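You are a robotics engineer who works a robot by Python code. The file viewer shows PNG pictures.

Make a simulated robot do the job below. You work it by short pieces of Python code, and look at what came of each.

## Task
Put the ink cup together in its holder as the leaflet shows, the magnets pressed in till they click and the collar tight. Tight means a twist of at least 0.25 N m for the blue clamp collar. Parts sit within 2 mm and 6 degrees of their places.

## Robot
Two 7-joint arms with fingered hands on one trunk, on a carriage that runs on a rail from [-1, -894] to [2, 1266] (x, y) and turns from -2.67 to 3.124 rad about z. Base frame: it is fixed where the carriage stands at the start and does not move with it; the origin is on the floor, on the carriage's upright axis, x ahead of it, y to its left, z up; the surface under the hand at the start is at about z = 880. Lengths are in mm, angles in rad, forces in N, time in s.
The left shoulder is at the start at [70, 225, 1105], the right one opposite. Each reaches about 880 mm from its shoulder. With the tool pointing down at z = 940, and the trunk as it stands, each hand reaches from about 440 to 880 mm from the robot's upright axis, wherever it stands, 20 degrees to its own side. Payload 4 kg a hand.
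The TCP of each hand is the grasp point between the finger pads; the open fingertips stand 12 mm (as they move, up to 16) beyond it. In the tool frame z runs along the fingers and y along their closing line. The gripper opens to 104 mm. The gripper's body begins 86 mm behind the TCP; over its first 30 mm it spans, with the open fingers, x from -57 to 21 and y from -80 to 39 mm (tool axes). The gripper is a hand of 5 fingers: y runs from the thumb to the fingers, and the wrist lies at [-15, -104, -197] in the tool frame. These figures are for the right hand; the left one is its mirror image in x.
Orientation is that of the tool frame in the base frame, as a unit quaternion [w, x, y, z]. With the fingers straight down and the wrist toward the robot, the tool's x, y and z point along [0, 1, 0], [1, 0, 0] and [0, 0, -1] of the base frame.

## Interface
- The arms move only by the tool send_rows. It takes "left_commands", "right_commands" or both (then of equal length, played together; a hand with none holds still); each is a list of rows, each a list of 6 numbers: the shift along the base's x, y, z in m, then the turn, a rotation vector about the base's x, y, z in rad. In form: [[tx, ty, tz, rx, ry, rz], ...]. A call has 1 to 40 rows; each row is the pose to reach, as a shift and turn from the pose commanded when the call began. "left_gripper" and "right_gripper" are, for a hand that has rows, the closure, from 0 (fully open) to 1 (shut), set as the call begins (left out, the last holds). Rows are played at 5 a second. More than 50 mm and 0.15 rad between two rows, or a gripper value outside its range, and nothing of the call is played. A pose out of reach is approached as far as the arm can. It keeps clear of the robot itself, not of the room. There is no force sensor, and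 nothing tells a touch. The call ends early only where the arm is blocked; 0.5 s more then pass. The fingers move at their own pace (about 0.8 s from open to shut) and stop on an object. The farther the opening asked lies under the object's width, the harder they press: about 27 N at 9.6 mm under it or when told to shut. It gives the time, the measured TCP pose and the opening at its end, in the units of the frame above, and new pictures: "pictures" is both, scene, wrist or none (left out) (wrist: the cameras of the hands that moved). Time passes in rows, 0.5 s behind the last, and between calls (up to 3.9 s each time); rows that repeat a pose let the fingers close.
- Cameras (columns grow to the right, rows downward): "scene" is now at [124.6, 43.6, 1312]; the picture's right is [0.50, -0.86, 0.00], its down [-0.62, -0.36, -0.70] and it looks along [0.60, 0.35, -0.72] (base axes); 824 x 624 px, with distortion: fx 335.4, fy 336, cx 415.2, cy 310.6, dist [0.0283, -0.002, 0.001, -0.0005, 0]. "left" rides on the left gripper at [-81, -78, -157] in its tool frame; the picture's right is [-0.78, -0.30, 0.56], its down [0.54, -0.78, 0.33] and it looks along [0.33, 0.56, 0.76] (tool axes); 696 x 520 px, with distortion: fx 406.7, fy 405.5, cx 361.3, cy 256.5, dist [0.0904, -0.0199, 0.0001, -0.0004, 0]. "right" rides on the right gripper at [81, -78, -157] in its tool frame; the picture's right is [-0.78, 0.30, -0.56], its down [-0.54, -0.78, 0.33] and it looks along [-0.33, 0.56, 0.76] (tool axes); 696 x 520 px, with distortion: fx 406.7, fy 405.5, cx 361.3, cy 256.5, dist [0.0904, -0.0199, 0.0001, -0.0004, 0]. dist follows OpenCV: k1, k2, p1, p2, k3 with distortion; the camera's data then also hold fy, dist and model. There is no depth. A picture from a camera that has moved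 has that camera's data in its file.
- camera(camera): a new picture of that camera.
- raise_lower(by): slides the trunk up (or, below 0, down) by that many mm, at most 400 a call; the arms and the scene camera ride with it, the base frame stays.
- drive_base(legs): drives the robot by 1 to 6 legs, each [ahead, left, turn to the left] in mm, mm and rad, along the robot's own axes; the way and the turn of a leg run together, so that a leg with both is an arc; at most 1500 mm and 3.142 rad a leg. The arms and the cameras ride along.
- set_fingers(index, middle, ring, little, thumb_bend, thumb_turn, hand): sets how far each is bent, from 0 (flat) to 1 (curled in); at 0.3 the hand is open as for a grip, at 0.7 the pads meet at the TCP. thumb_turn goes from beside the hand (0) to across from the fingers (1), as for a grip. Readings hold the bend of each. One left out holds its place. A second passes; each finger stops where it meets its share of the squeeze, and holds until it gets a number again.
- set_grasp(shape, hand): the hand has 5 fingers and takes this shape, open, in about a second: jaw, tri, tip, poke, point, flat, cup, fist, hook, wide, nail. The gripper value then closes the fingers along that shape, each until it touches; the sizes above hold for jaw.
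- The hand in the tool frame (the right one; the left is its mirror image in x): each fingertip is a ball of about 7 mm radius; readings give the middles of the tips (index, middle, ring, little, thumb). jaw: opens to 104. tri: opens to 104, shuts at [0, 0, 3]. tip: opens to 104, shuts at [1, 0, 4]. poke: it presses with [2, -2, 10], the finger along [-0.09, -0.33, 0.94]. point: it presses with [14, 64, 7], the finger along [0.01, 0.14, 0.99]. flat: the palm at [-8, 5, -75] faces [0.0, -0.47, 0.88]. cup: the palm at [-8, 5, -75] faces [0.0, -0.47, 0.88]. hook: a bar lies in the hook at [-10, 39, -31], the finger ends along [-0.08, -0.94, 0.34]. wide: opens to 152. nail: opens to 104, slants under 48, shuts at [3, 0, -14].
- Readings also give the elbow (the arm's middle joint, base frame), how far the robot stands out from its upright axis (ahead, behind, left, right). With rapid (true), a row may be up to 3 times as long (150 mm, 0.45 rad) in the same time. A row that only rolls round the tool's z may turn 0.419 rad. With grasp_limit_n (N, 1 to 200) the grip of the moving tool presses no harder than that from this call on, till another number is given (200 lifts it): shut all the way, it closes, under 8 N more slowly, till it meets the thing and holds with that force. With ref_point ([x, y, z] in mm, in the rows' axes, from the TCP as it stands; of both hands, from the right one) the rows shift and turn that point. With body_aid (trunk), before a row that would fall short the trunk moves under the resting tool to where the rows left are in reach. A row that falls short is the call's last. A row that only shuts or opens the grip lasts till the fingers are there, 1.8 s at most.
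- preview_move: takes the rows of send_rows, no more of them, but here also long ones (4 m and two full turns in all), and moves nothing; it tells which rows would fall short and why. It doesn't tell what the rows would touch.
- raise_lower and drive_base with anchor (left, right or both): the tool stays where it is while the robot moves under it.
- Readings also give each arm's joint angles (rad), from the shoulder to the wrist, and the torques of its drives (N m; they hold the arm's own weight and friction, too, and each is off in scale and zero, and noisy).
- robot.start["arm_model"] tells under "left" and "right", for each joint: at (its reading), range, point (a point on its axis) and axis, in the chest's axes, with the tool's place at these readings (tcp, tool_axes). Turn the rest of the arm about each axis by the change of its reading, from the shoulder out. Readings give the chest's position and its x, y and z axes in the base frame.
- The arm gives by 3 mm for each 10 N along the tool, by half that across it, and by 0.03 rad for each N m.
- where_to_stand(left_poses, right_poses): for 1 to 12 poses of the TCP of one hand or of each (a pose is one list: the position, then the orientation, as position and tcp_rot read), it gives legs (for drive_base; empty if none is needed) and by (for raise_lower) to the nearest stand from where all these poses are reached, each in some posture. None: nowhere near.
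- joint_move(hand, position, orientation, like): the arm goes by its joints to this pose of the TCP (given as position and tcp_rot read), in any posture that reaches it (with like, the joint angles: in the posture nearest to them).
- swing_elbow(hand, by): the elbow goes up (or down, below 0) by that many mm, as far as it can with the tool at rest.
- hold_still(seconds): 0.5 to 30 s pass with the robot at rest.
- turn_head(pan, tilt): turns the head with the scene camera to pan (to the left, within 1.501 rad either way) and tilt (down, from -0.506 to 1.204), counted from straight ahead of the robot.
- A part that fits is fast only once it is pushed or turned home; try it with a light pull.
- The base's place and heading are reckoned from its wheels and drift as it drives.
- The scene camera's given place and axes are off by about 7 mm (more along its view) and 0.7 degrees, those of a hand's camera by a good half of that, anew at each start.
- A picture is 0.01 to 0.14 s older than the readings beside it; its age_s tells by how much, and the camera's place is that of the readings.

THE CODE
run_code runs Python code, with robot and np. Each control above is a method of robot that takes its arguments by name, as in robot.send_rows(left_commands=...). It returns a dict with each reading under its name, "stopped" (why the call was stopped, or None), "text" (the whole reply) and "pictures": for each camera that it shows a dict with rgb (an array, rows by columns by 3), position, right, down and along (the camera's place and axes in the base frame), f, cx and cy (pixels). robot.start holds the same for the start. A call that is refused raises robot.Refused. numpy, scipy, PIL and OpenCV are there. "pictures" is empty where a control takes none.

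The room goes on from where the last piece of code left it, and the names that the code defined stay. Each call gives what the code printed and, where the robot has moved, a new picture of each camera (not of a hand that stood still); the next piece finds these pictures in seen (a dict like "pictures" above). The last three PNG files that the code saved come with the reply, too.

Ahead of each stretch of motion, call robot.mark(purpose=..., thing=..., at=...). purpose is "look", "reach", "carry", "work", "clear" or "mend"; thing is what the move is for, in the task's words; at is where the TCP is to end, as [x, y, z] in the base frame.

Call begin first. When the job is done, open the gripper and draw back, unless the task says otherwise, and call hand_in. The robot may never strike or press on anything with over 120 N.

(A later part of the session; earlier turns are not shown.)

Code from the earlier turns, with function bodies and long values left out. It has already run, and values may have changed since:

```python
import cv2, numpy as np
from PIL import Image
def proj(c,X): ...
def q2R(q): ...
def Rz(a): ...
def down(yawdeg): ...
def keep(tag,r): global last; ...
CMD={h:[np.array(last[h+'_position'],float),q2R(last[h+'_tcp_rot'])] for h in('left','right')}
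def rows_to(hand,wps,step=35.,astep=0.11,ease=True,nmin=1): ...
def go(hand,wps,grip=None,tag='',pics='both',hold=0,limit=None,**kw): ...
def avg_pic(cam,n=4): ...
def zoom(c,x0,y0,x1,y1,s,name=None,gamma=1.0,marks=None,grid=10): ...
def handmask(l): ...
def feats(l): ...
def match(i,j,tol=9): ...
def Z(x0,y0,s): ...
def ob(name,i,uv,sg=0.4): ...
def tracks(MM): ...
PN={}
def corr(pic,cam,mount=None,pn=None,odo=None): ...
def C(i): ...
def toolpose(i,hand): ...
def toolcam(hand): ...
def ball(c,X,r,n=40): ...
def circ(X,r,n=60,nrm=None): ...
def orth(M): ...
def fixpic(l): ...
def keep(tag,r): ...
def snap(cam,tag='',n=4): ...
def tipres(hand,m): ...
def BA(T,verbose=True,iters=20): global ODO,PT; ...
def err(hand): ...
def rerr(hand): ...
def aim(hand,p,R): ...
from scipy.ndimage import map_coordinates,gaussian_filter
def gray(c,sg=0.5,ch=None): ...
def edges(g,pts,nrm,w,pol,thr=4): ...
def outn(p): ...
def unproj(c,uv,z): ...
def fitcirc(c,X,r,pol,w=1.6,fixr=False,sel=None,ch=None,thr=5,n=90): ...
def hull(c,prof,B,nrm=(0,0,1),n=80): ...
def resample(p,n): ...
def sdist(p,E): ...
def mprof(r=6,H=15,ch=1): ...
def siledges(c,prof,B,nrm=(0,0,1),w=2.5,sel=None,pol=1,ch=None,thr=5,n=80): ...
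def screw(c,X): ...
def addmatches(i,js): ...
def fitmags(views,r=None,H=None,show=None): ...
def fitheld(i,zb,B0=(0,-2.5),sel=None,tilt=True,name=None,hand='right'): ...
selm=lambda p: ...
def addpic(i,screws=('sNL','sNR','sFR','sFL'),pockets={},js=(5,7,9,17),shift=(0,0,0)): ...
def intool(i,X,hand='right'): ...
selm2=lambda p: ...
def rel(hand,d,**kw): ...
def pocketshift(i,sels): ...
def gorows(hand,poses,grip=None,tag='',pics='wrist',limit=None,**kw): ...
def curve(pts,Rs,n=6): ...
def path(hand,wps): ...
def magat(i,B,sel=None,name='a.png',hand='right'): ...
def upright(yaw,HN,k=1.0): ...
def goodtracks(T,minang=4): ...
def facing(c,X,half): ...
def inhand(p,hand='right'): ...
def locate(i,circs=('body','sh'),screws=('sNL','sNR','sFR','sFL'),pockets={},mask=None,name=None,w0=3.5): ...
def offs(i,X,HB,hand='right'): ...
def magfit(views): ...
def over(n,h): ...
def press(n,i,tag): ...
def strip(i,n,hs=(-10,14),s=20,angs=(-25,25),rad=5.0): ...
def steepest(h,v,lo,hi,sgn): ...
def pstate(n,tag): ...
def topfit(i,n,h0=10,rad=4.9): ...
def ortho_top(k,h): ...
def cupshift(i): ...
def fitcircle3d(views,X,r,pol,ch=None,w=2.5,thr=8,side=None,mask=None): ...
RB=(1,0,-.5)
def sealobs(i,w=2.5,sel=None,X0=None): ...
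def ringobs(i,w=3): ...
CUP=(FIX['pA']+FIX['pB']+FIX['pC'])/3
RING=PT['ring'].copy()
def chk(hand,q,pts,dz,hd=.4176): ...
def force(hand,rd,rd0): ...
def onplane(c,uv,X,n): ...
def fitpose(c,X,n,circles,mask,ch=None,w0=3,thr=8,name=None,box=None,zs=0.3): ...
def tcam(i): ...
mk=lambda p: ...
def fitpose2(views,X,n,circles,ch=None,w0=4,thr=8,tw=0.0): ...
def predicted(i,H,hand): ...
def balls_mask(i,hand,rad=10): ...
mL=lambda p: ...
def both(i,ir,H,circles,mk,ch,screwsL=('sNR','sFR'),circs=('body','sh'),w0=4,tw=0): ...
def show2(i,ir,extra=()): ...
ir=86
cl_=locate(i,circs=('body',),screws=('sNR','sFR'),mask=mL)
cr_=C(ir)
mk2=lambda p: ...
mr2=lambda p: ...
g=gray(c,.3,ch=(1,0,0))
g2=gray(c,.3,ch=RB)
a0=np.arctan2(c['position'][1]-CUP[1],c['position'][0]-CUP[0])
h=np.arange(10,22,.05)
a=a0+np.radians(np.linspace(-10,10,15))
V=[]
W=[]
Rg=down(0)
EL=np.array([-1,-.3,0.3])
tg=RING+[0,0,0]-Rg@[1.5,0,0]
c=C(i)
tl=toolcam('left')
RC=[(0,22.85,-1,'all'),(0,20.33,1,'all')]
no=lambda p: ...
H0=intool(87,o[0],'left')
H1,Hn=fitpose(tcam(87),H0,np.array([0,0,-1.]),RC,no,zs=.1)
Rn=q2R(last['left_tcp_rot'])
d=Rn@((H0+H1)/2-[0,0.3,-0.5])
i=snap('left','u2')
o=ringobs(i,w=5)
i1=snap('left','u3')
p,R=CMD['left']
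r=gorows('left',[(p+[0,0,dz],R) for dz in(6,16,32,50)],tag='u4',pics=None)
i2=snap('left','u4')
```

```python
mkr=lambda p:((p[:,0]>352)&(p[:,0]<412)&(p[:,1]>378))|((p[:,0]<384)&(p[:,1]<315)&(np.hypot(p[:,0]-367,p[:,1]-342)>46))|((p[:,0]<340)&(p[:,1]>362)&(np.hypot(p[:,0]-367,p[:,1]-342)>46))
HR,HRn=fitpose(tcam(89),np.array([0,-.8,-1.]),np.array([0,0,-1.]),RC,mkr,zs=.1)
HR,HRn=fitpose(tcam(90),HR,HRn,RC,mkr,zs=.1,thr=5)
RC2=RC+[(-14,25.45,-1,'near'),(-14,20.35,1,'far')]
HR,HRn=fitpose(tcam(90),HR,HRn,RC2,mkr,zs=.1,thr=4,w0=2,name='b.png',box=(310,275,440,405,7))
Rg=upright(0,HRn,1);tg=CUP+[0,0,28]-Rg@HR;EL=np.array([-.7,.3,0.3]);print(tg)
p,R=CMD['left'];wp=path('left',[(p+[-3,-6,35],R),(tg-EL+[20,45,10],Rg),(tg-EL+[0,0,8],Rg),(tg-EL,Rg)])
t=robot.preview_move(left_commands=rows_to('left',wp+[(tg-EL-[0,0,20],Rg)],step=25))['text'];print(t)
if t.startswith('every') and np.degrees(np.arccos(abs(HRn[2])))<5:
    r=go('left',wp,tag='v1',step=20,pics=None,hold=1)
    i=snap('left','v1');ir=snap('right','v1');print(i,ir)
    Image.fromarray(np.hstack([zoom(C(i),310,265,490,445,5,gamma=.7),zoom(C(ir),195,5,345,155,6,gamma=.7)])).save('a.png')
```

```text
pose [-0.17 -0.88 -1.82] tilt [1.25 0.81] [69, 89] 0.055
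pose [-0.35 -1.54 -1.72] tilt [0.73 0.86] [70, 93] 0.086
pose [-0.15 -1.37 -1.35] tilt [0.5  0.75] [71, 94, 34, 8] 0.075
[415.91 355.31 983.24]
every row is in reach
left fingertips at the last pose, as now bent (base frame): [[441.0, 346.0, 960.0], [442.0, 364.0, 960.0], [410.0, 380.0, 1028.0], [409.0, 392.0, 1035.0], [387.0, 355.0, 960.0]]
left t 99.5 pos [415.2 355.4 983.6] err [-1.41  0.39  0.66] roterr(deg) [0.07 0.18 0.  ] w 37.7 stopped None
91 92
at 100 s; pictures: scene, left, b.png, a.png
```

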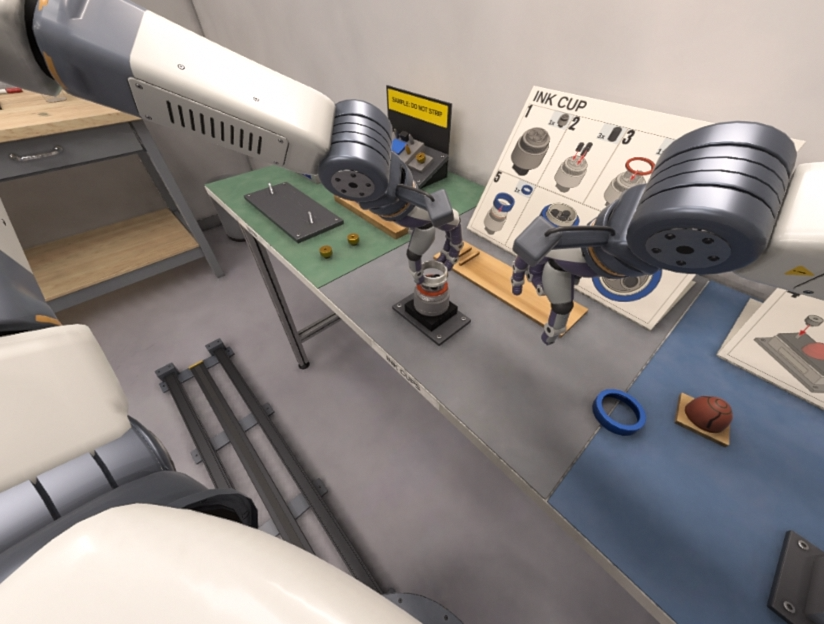

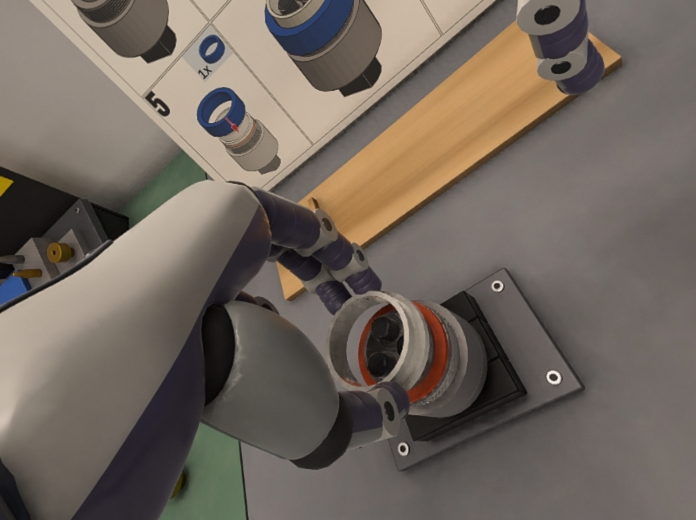

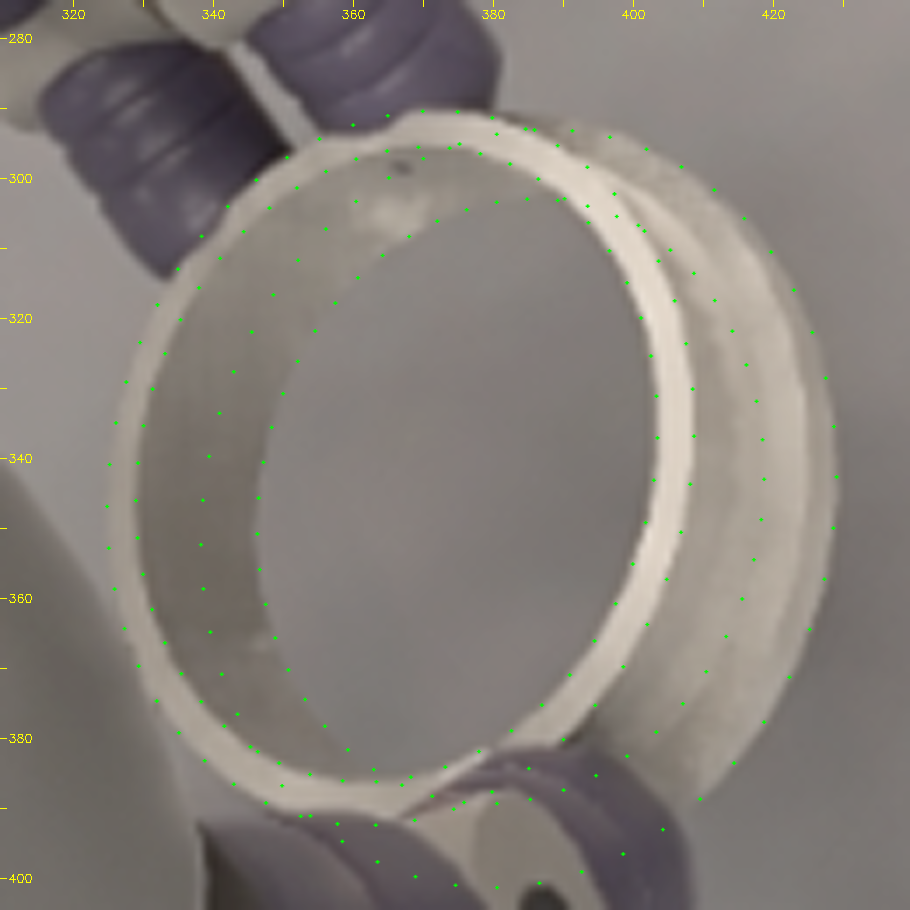

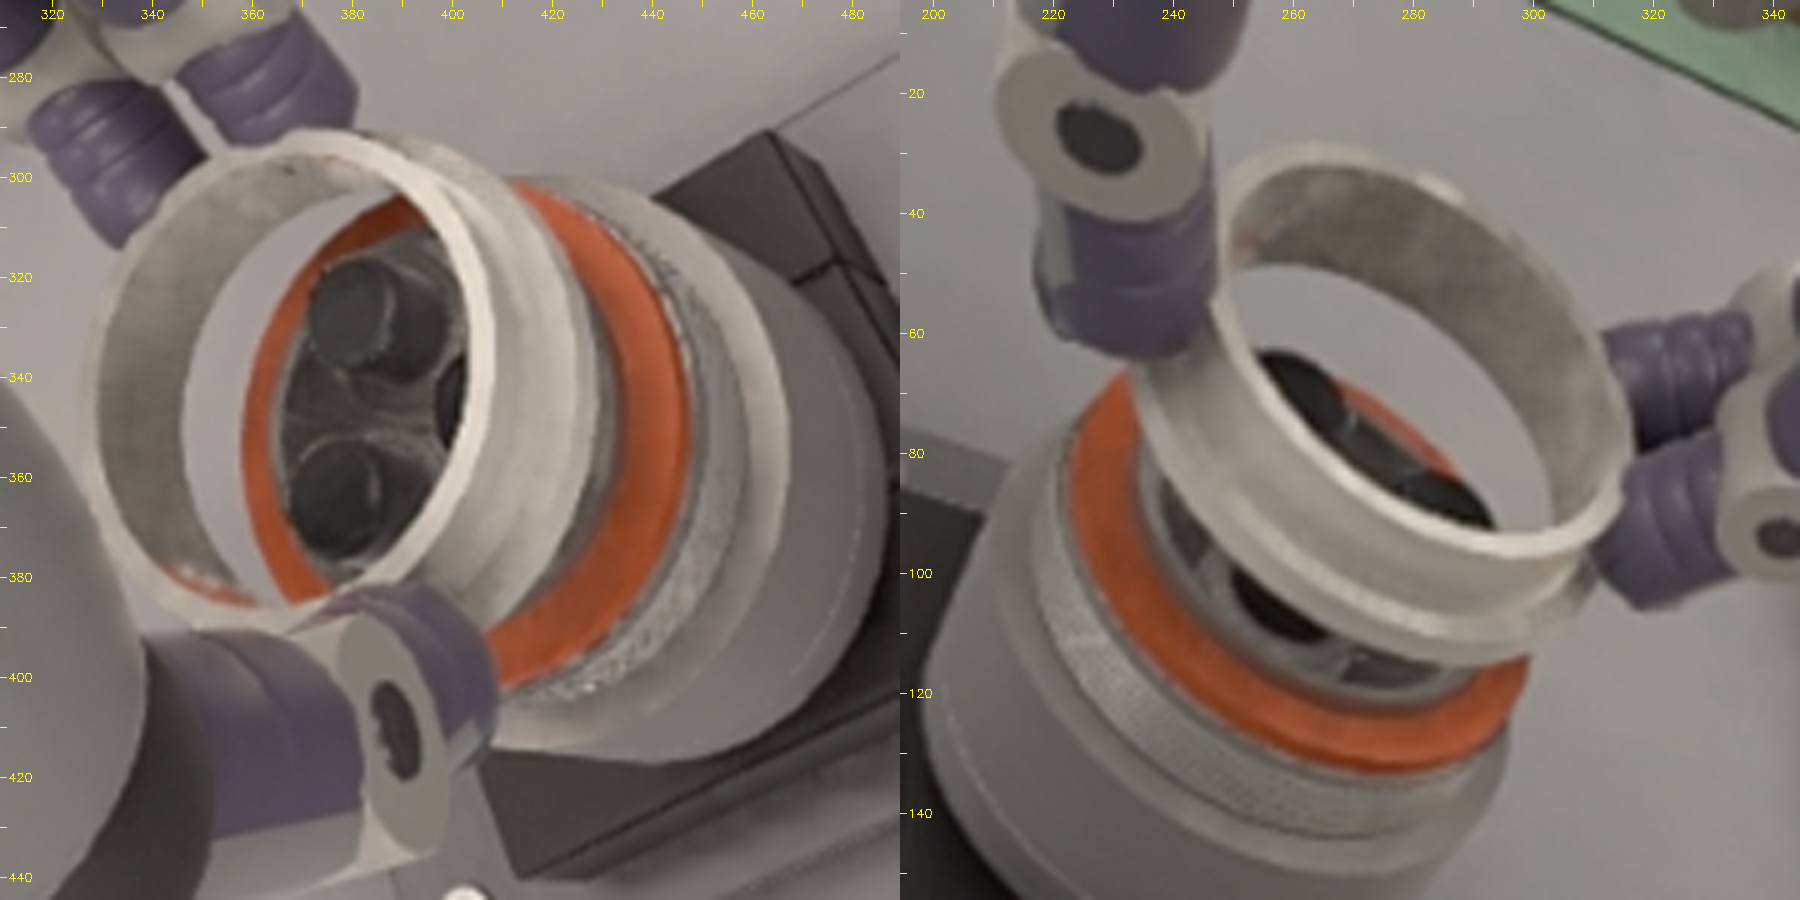

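```python
mL=lambda p:(p[:,0]<413)&(p[:,1]>378)&(p[:,1]<430)
def ringnow(i,ir):
    cl_=locate(i,circs=('body',),screws=('sNR','sFR'),mask=mL);PN[ir]=PN[83].copy();cr_=locate(ir,circs=('body',),mask=lambda p:p[:,1]<92)
    X0=predicted(i,HR,'left');print('from hand',X0-CUP)
    m0=balls_mask(ir,'left',rad=11);mr=lambda p:m0(p)|((p[:,0]>309)&(p[:,1]>55))
    circles=RC+[(-14,25.45,-1,'near')]
    a=fitpose2([(cl_,mkr)],X0,[0,0,1],circles,thr=5,w0=2.5,tw=3)
    X,n=fitpose2([(cl_,mkr),(cr_,mr)],X0,[0,0,1],circles,thr=5,w0=2.5,tw=3);print('bottom',X-14*n-CUP);return X-14*n-CUP
b=ringnow(91,92)
d=np.array([-b[0],-b[1],1.0-b[2]]);print(d);p,R=CMD['left']
if np.linalg.norm(d[:2])<3:
    r=gorows('left',[(p+d*[.8,.8,.25],R),(p+d*[1,1,.55],R),(p+d*[1,1,.85],R),(p+d,R)],tag='v2',pics=None)
    i=snap('left','v2');ir=snap('right','v2');print(i,ir);b=ringnow(i,ir)
    Image.fromarray(np.hstack([zoom(C(i),310,265,490,445,5,gamma=.7),zoom(C(ir),195,5,345,155,6,gamma=.7)])).save('a.png')
```

```text
loc 91 [ 0.54  0.81 -0.34] [-0.27  0.06  0.03] screws 2 edges [38] res 0.19
loc 92 [-0.13 -0.57  0.49] [-0.06  0.03  0.01] screws 2 edges [35] res 0.13
from hand [-0.16  0.9  28.03]
rel. to cup [-0.19  0.84 28.18] tilt [0.37 0.08] [52, 93, 36] 0.05
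rel. to cup [-0.04  0.92 27.93] tilt [ 0.41 -0.26] [52, 94, 36, 52, 77, 39] 0.078
bottom [-0.14  0.99 13.93]
[  0.14  -0.99 -12.93]
left t 100.6 pos [416.6 354.1 970.3] err [-0.15  0.07  0.29] roterr(deg) [0.07 0.34 0.  ] w 37.7 stopped None
93 94
loc 93 [-1.06  0.59 -0.04] [-0.29  0.02 -0.01] screws 2 edges [33] res 0.11
loc 94 [-0.17 -0.58  0.46] [-0.05  0.01  0.01] screws 2 edges [33] res 0.11
from hand [-0.36 -0.61 15.03]
rel. to cup [-0.21 -0.94 15.22] tilt [0.62 0.08] [47, 92, 35] 0.05
rel. to cup [ 0.04 -0.77 14.78] tilt [ 0.47 -0.19] [48, 92, 36, 61, 85, 41] 0.081
bottom [-0.07 -0.72  0.78]
at 101 s; pictures: scene, left, a.png
```

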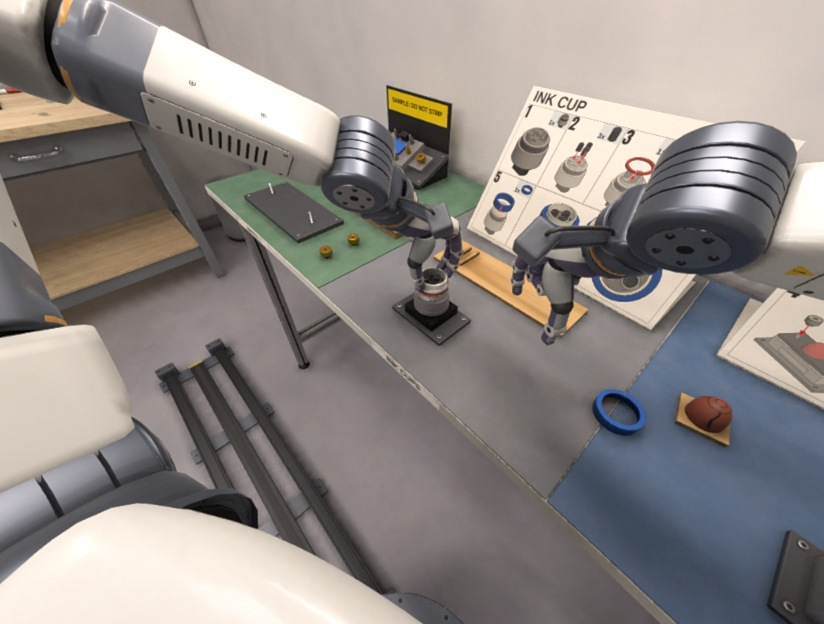

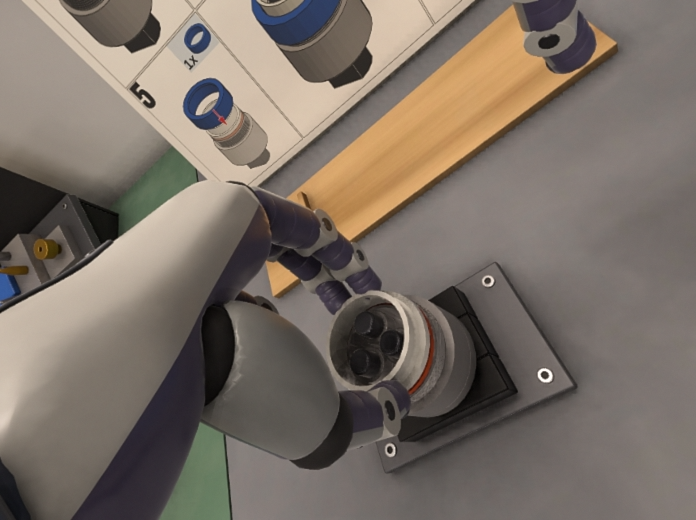

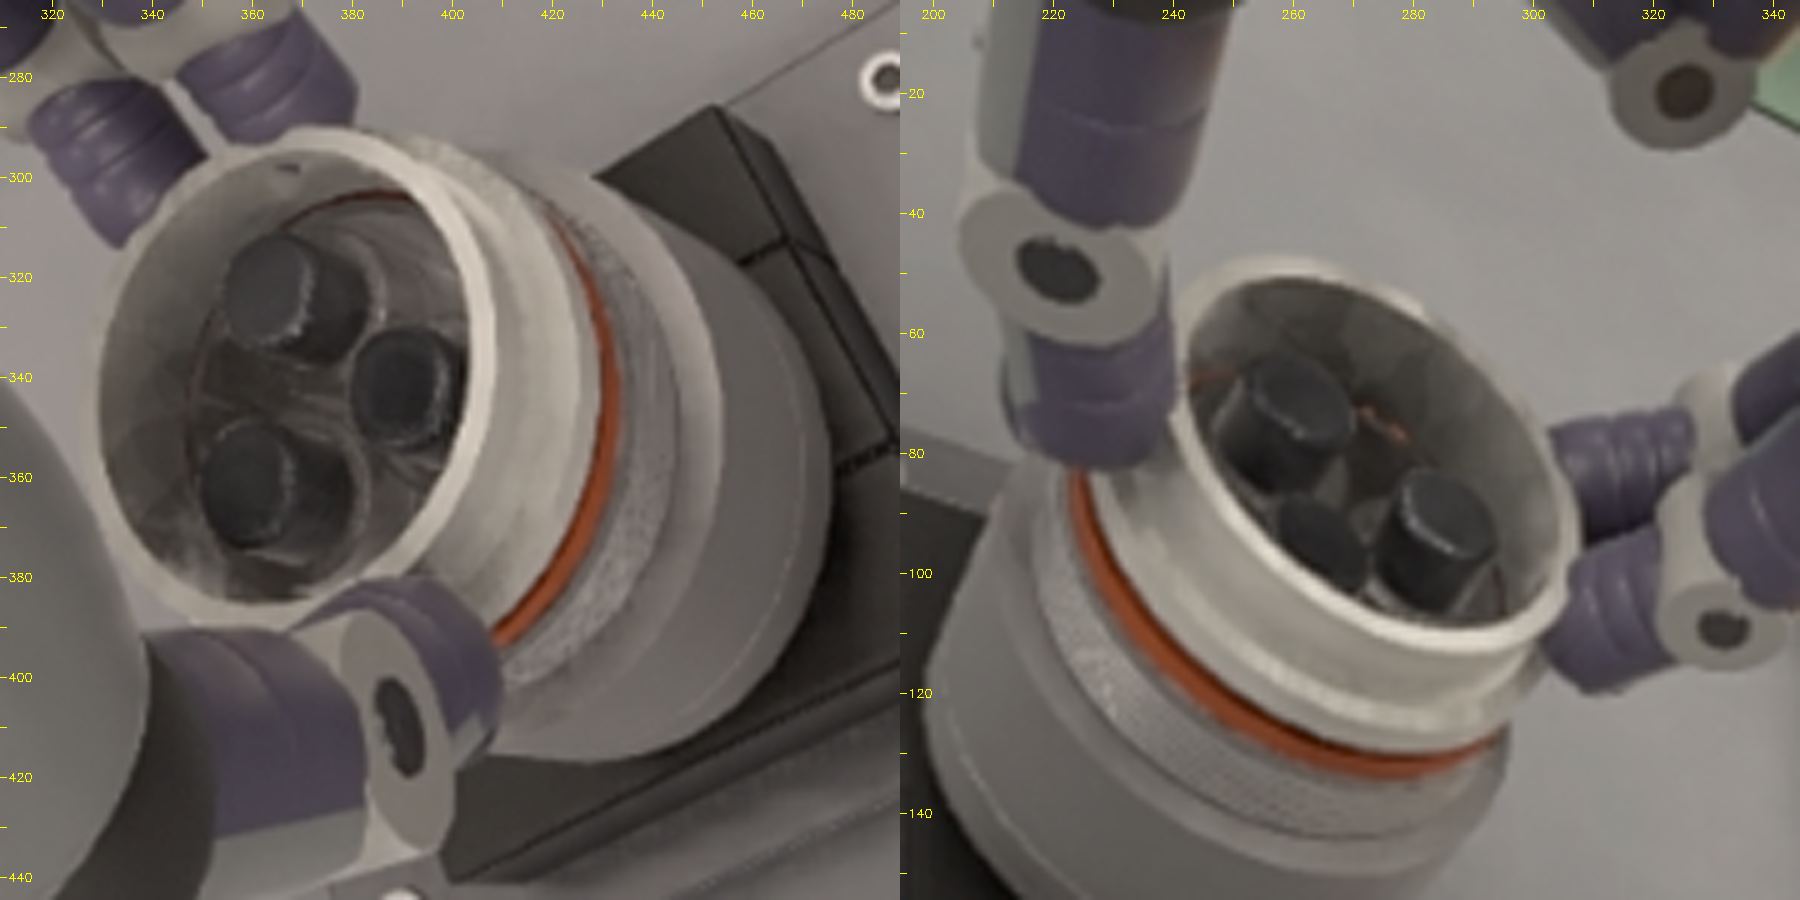

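```python
p,R=CMD['left'];d=np.array([.1,.75,0])
r=gorows('left',[(p+d+[0,0,-.2],R),(p+d+[0,0,-1.2],R),(p+d+[0,0,-2.4],R),(p+d+[0,0,-3.7],R),(p+d+[0,0,-5.0],R)],tag='v3',pics=None)
i=snap('left','v3');ir=snap('right','v3');print(i,ir);b=ringnow(i,ir)
Image.fromarray(np.hstack([zoom(C(i),310,265,490,445,5,gamma=.7),zoom(C(ir),195,5,345,155,6,gamma=.7)])).save('a.png')
```

```text
left t 101.8 pos [416.2 354.8 967.8] err [-0.65  0.02  2.79] roterr(deg) [0.07 0.18 0.  ] w 38.3 stopped None
95 96
loc 95 [0.28 0.77 0.29] [-0.44  0.13  0.02] screws 2 edges [34] res 0.1
loc 96 [ 0.04 -0.56  0.76] [-0.08  0.08 -0.01] screws 2 edges [35] res 0.13
from hand [ 0.58  0.26 12.87]
rel. to cup [ 1.05  0.06 13.81] tilt [2.25 0.57] [48, 91, 36] 0.054
rel. to cup [ 1.29  0.19 13.43] tilt [2.26 0.2 ] [50, 91, 36, 61, 87, 41] 0.082
bottom [ 0.74  0.14 -0.56]
at 102 s; pictures: scene, a.png
```

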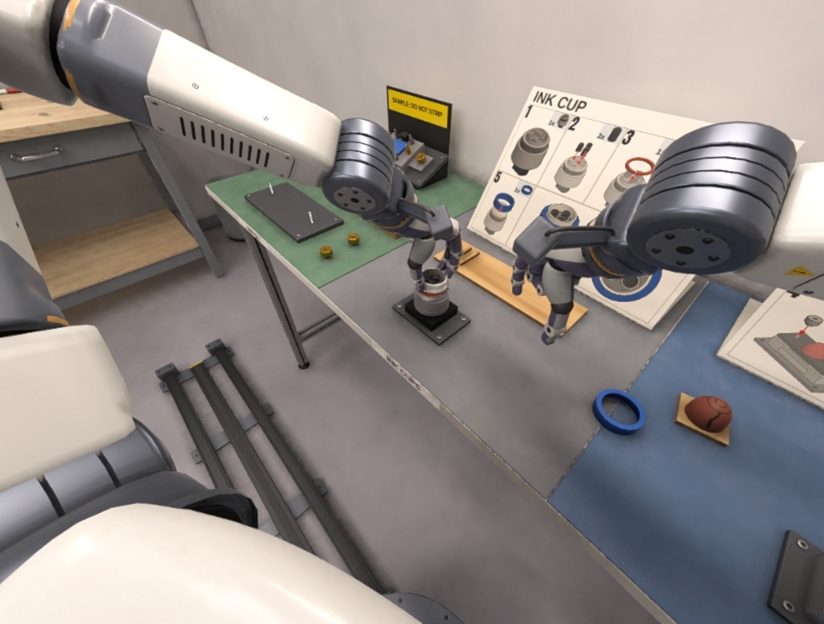

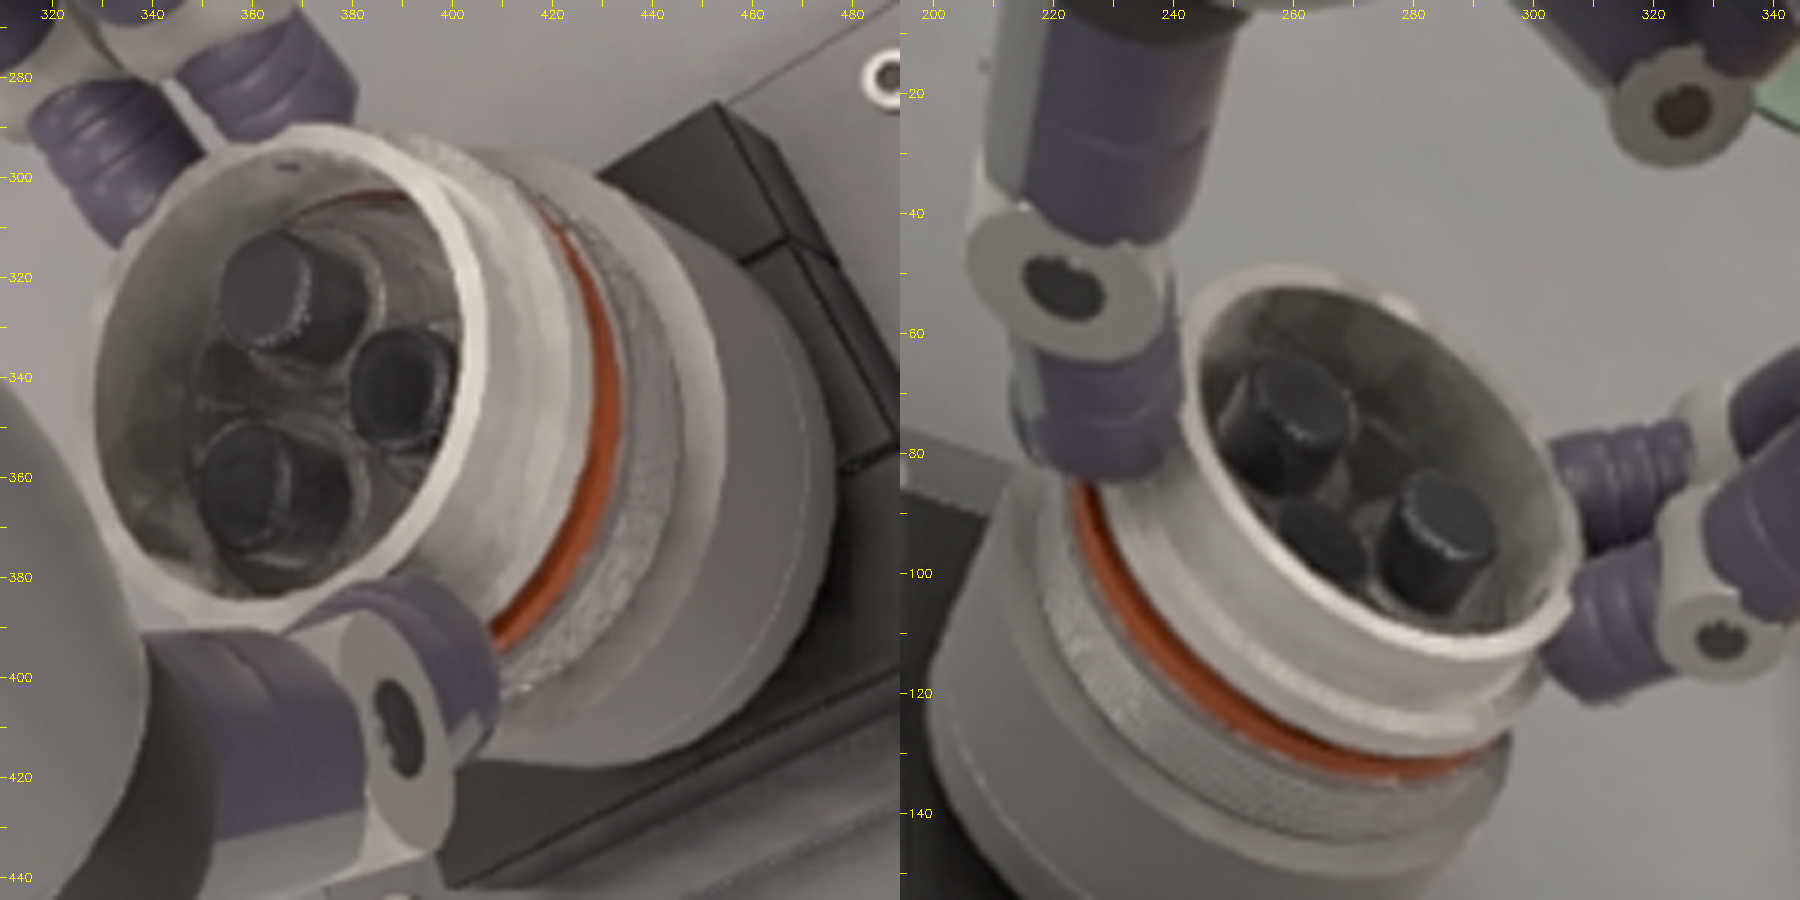

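```python
p,R=CMD['left']
r=gorows('left',[(p+[-.5,-.1,2.0],R),(p+[-1.0,-.15,2.4],R),(p+[-1.0,-.15,1.2],R),(p+[-1.0,-.15,0],R)],tag='v4',pics=None)
i=snap('left','v4');ir=snap('right','v4');print(i,ir);b=ringnow(i,ir)
Image.fromarray(np.hstack([zoom(C(i),310,265,490,445,5,gamma=.7),zoom(C(ir),195,5,345,155,6,gamma=.7)])).save('a.png')
```

```text
left t 102.9 pos [416.3 354.4 965.8] err [ 0.45 -0.23  0.79] roterr(deg) [-0.01  0.1   0.  ] w 38.2 stopped None
97 98
loc 97 [-1.11  1.29  0.31] [-0.42  0.    0.04] screws 2 edges [31] res 0.1
loc 98 [-0.1  -0.56  0.86] [-0.09 -0.01  0.03] screws 2 edges [34] res 0.1
from hand [-0.72  0.39 10.87]
rel. to cup [-0.35  0.17 11.15] tilt [0.71 0.55] [51, 91, 37] 0.057
rel. to cup [-0.42 -0.03 11.52] tilt [1.  0.2] [48, 92, 37, 54, 86, 40] 0.099
bottom [-0.66 -0.08 -2.48]
at 103 s; pictures: scene, a.png
```

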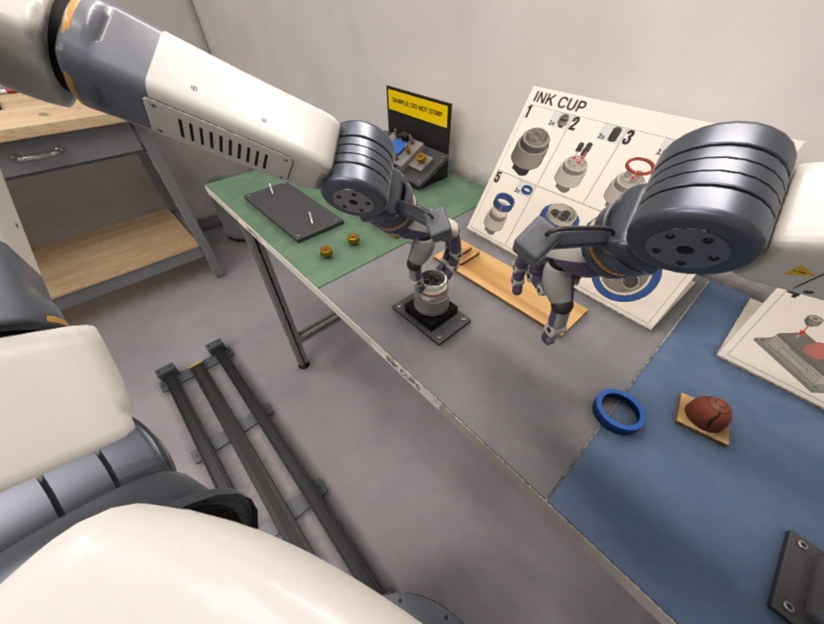

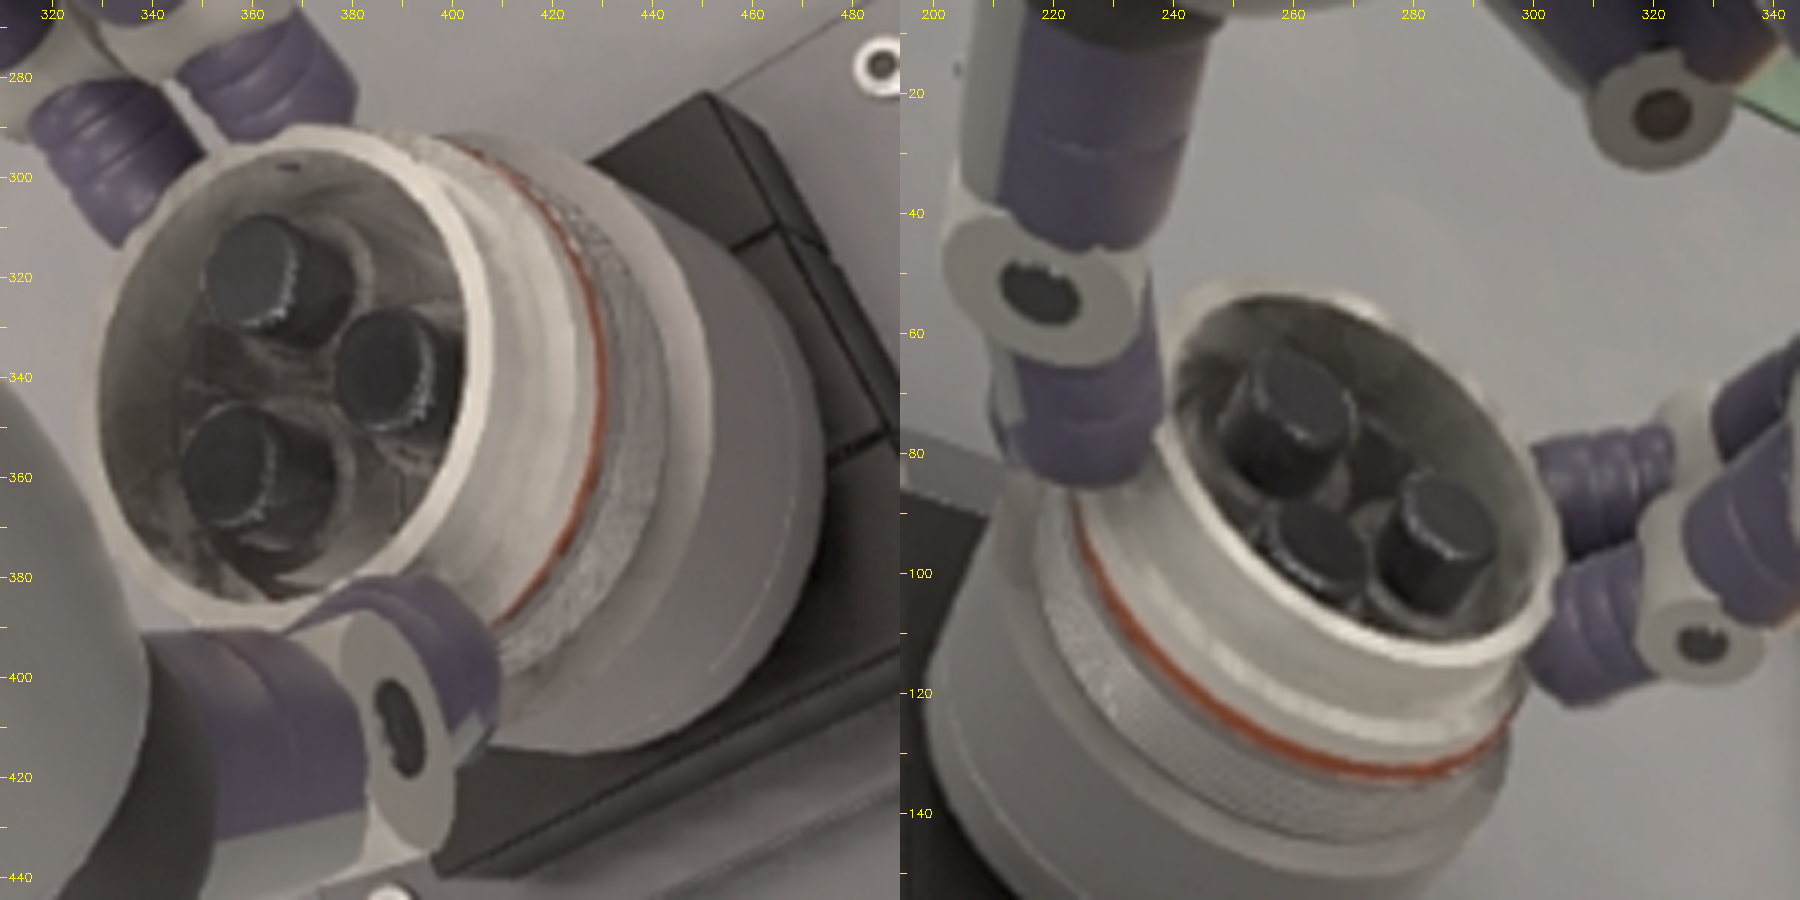

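```python
p,R=CMD['left']
r=gorows('left',[(p+[.3,0,-2.0],R)],tag='v5',pics=None)
robot.mark(purpose='clear',thing='white ring',at=[470,545,1020])
p,R=CMD['left']
r=gorows('left',[(p+[0,0,dz],R) for dz in(0.5,1.5,2,8,20)],grip=0.4,tag='v6',pics=None)
p,R=CMD['left'];wp=path('left',[(p+[0,0,18],R),((470,545,1020),down(-50))])
t=robot.preview_move(left_commands=rows_to('left',wp,step=32))['text'];print(t)
if t.startswith('every'):
    r=go('left',wp,tag='v7',step=32,pics=None);print(r['left_joint angles'])
    il=snap('left','v7');ir=snap('right','v7');print(il,ir);PN[ir]=PN[98].copy();cr_=locate(ir,circs=('body',),mask=lambda p:p[:,1]<92)
    cl_=locate(il,circs=('body',),mask=no)
    X,n=fitpose2([(cl_,no),(cr_,no)],CUP+[0,0,11.2],[0,0,1],RC,thr=5,w0=2.5)
    u=proj(cl_,CUP)[0].astype(int);y0=max(0,u[1]-65)
    Image.fromarray(np.hstack([zoom(cl_,u[0]-75,y0,u[0]+75,y0+150,6,gamma=.8),zoom(cr_,185,30,335,180,6,gamma=.8)])).save('a.png')
```

```text
left t 103.6 pos [416.5 354.  965.3] err [ 0.35 -0.63  2.29] roterr(deg) [ 0.15 -0.39  0.16] w 38.3 stopped None
left t 105.9 pos [416.6 354.7 982.7] err [ 0.45  0.07 -0.31] roterr(deg) [ 0.15 -0.06  0.08] w 62.4 stopped None
every row is in reach
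left fingertips at the last pose, as now bent (base frame): [[487.0, 511.0, 1016.0], [501.0, 522.0, 1016.0], [484.0, 567.0, 1076.0], [492.0, 575.0, 1082.0], [445.0, 575.0, 1017.0]]
left t 108.4 pos [ 470.   544.7 1020.4] err [ 0.  -0.3  0.4] roterr(deg) [-0.14 -0.29 -0.23] w 62.3 stopped None
[-1.021, 2.215, 0.951, 1.087, 2.524, -1.306, -1.192]
99 100
loc 100 [ 0.05 -0.61  1.  ] [-0.1   0.12 -0.04] screws 2 edges [47] res 0.16
loc 99 [-0.1   1.23 -1.79] [-0.36  0.23  0.02] screws 3 edges [41] res 0.22
rel. to cup [-0.45  0.01 11.25] tilt [0.11 0.01] [119, 120, 119, 120] 0.071
at 108 s; pictures: scene, left, a.png
```

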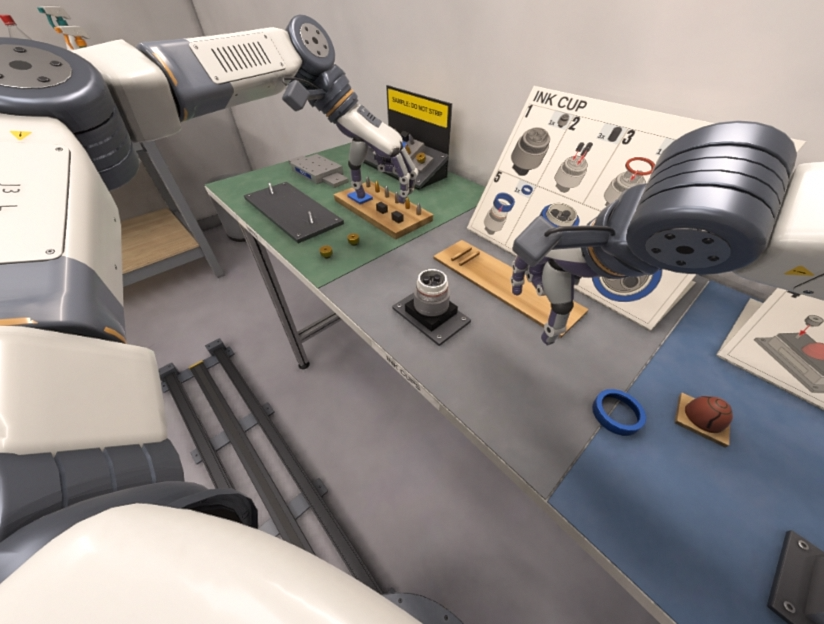

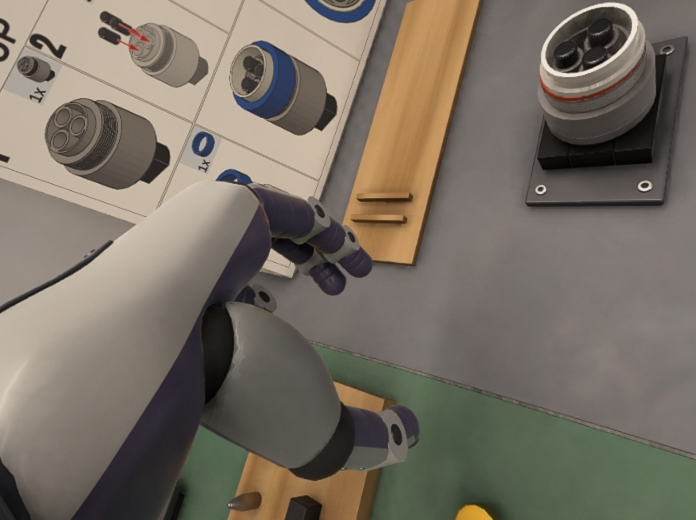

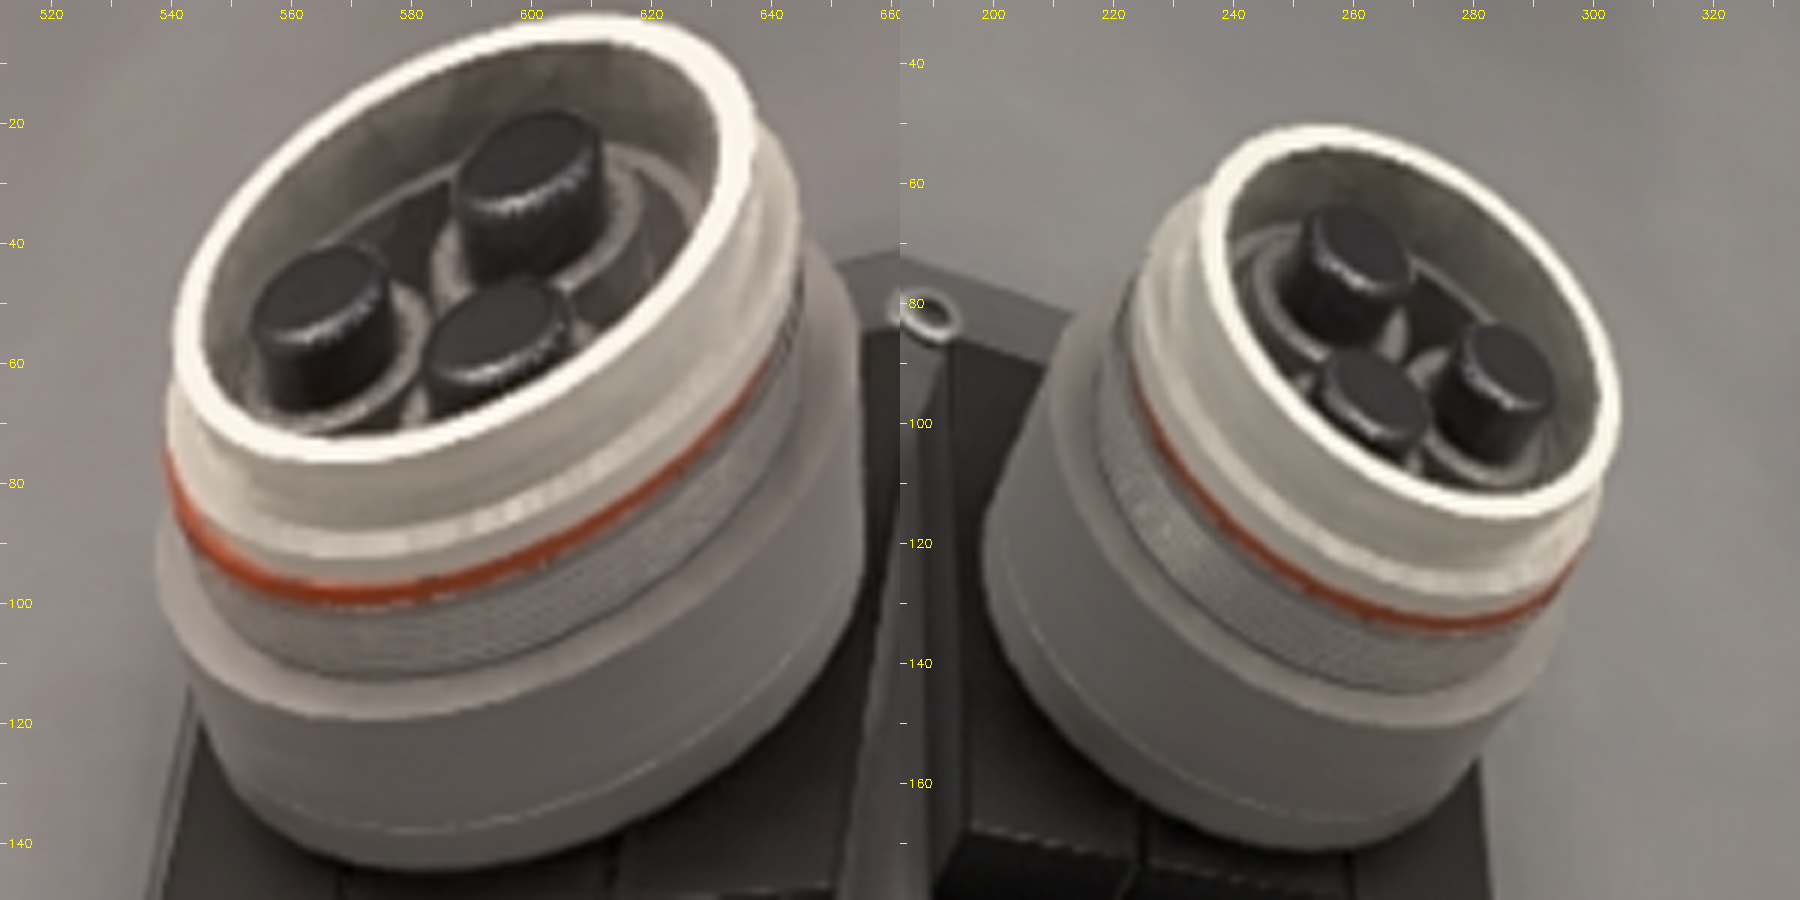

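```python
BL=(-1,0,1)
ims=[zoom(C(32),410,420,510,520,6,gamma=.7),zoom(C(38),410,400,520,500,6,gamma=.7),zoom(C(28),470,395,580,515,5,gamma=.7)]
Image.fromarray(np.hstack(ims)).save('a.png')
js=snap('scene','col');cs=C(js)
print(unproj(C(32),(462,474),896),unproj(cs,(619,409),896),unproj(C(3),(665,437.5),896),unproj(C(0),(520,362.5),896))
zoom(cs,580,375,660,450,10,'b.png',gamma=.7)
zoom(C(99),215,25,350,150,8,'c.png',gamma=.9)
```

```text
[[463.71  50.66 896.  ]] [[466.98  49.56 896.  ]] [[468.33  49.53 896.  ]] [[468.65  47.59 896.  ]]
at 108 s; pictures: a.png, b.png, c.png
```

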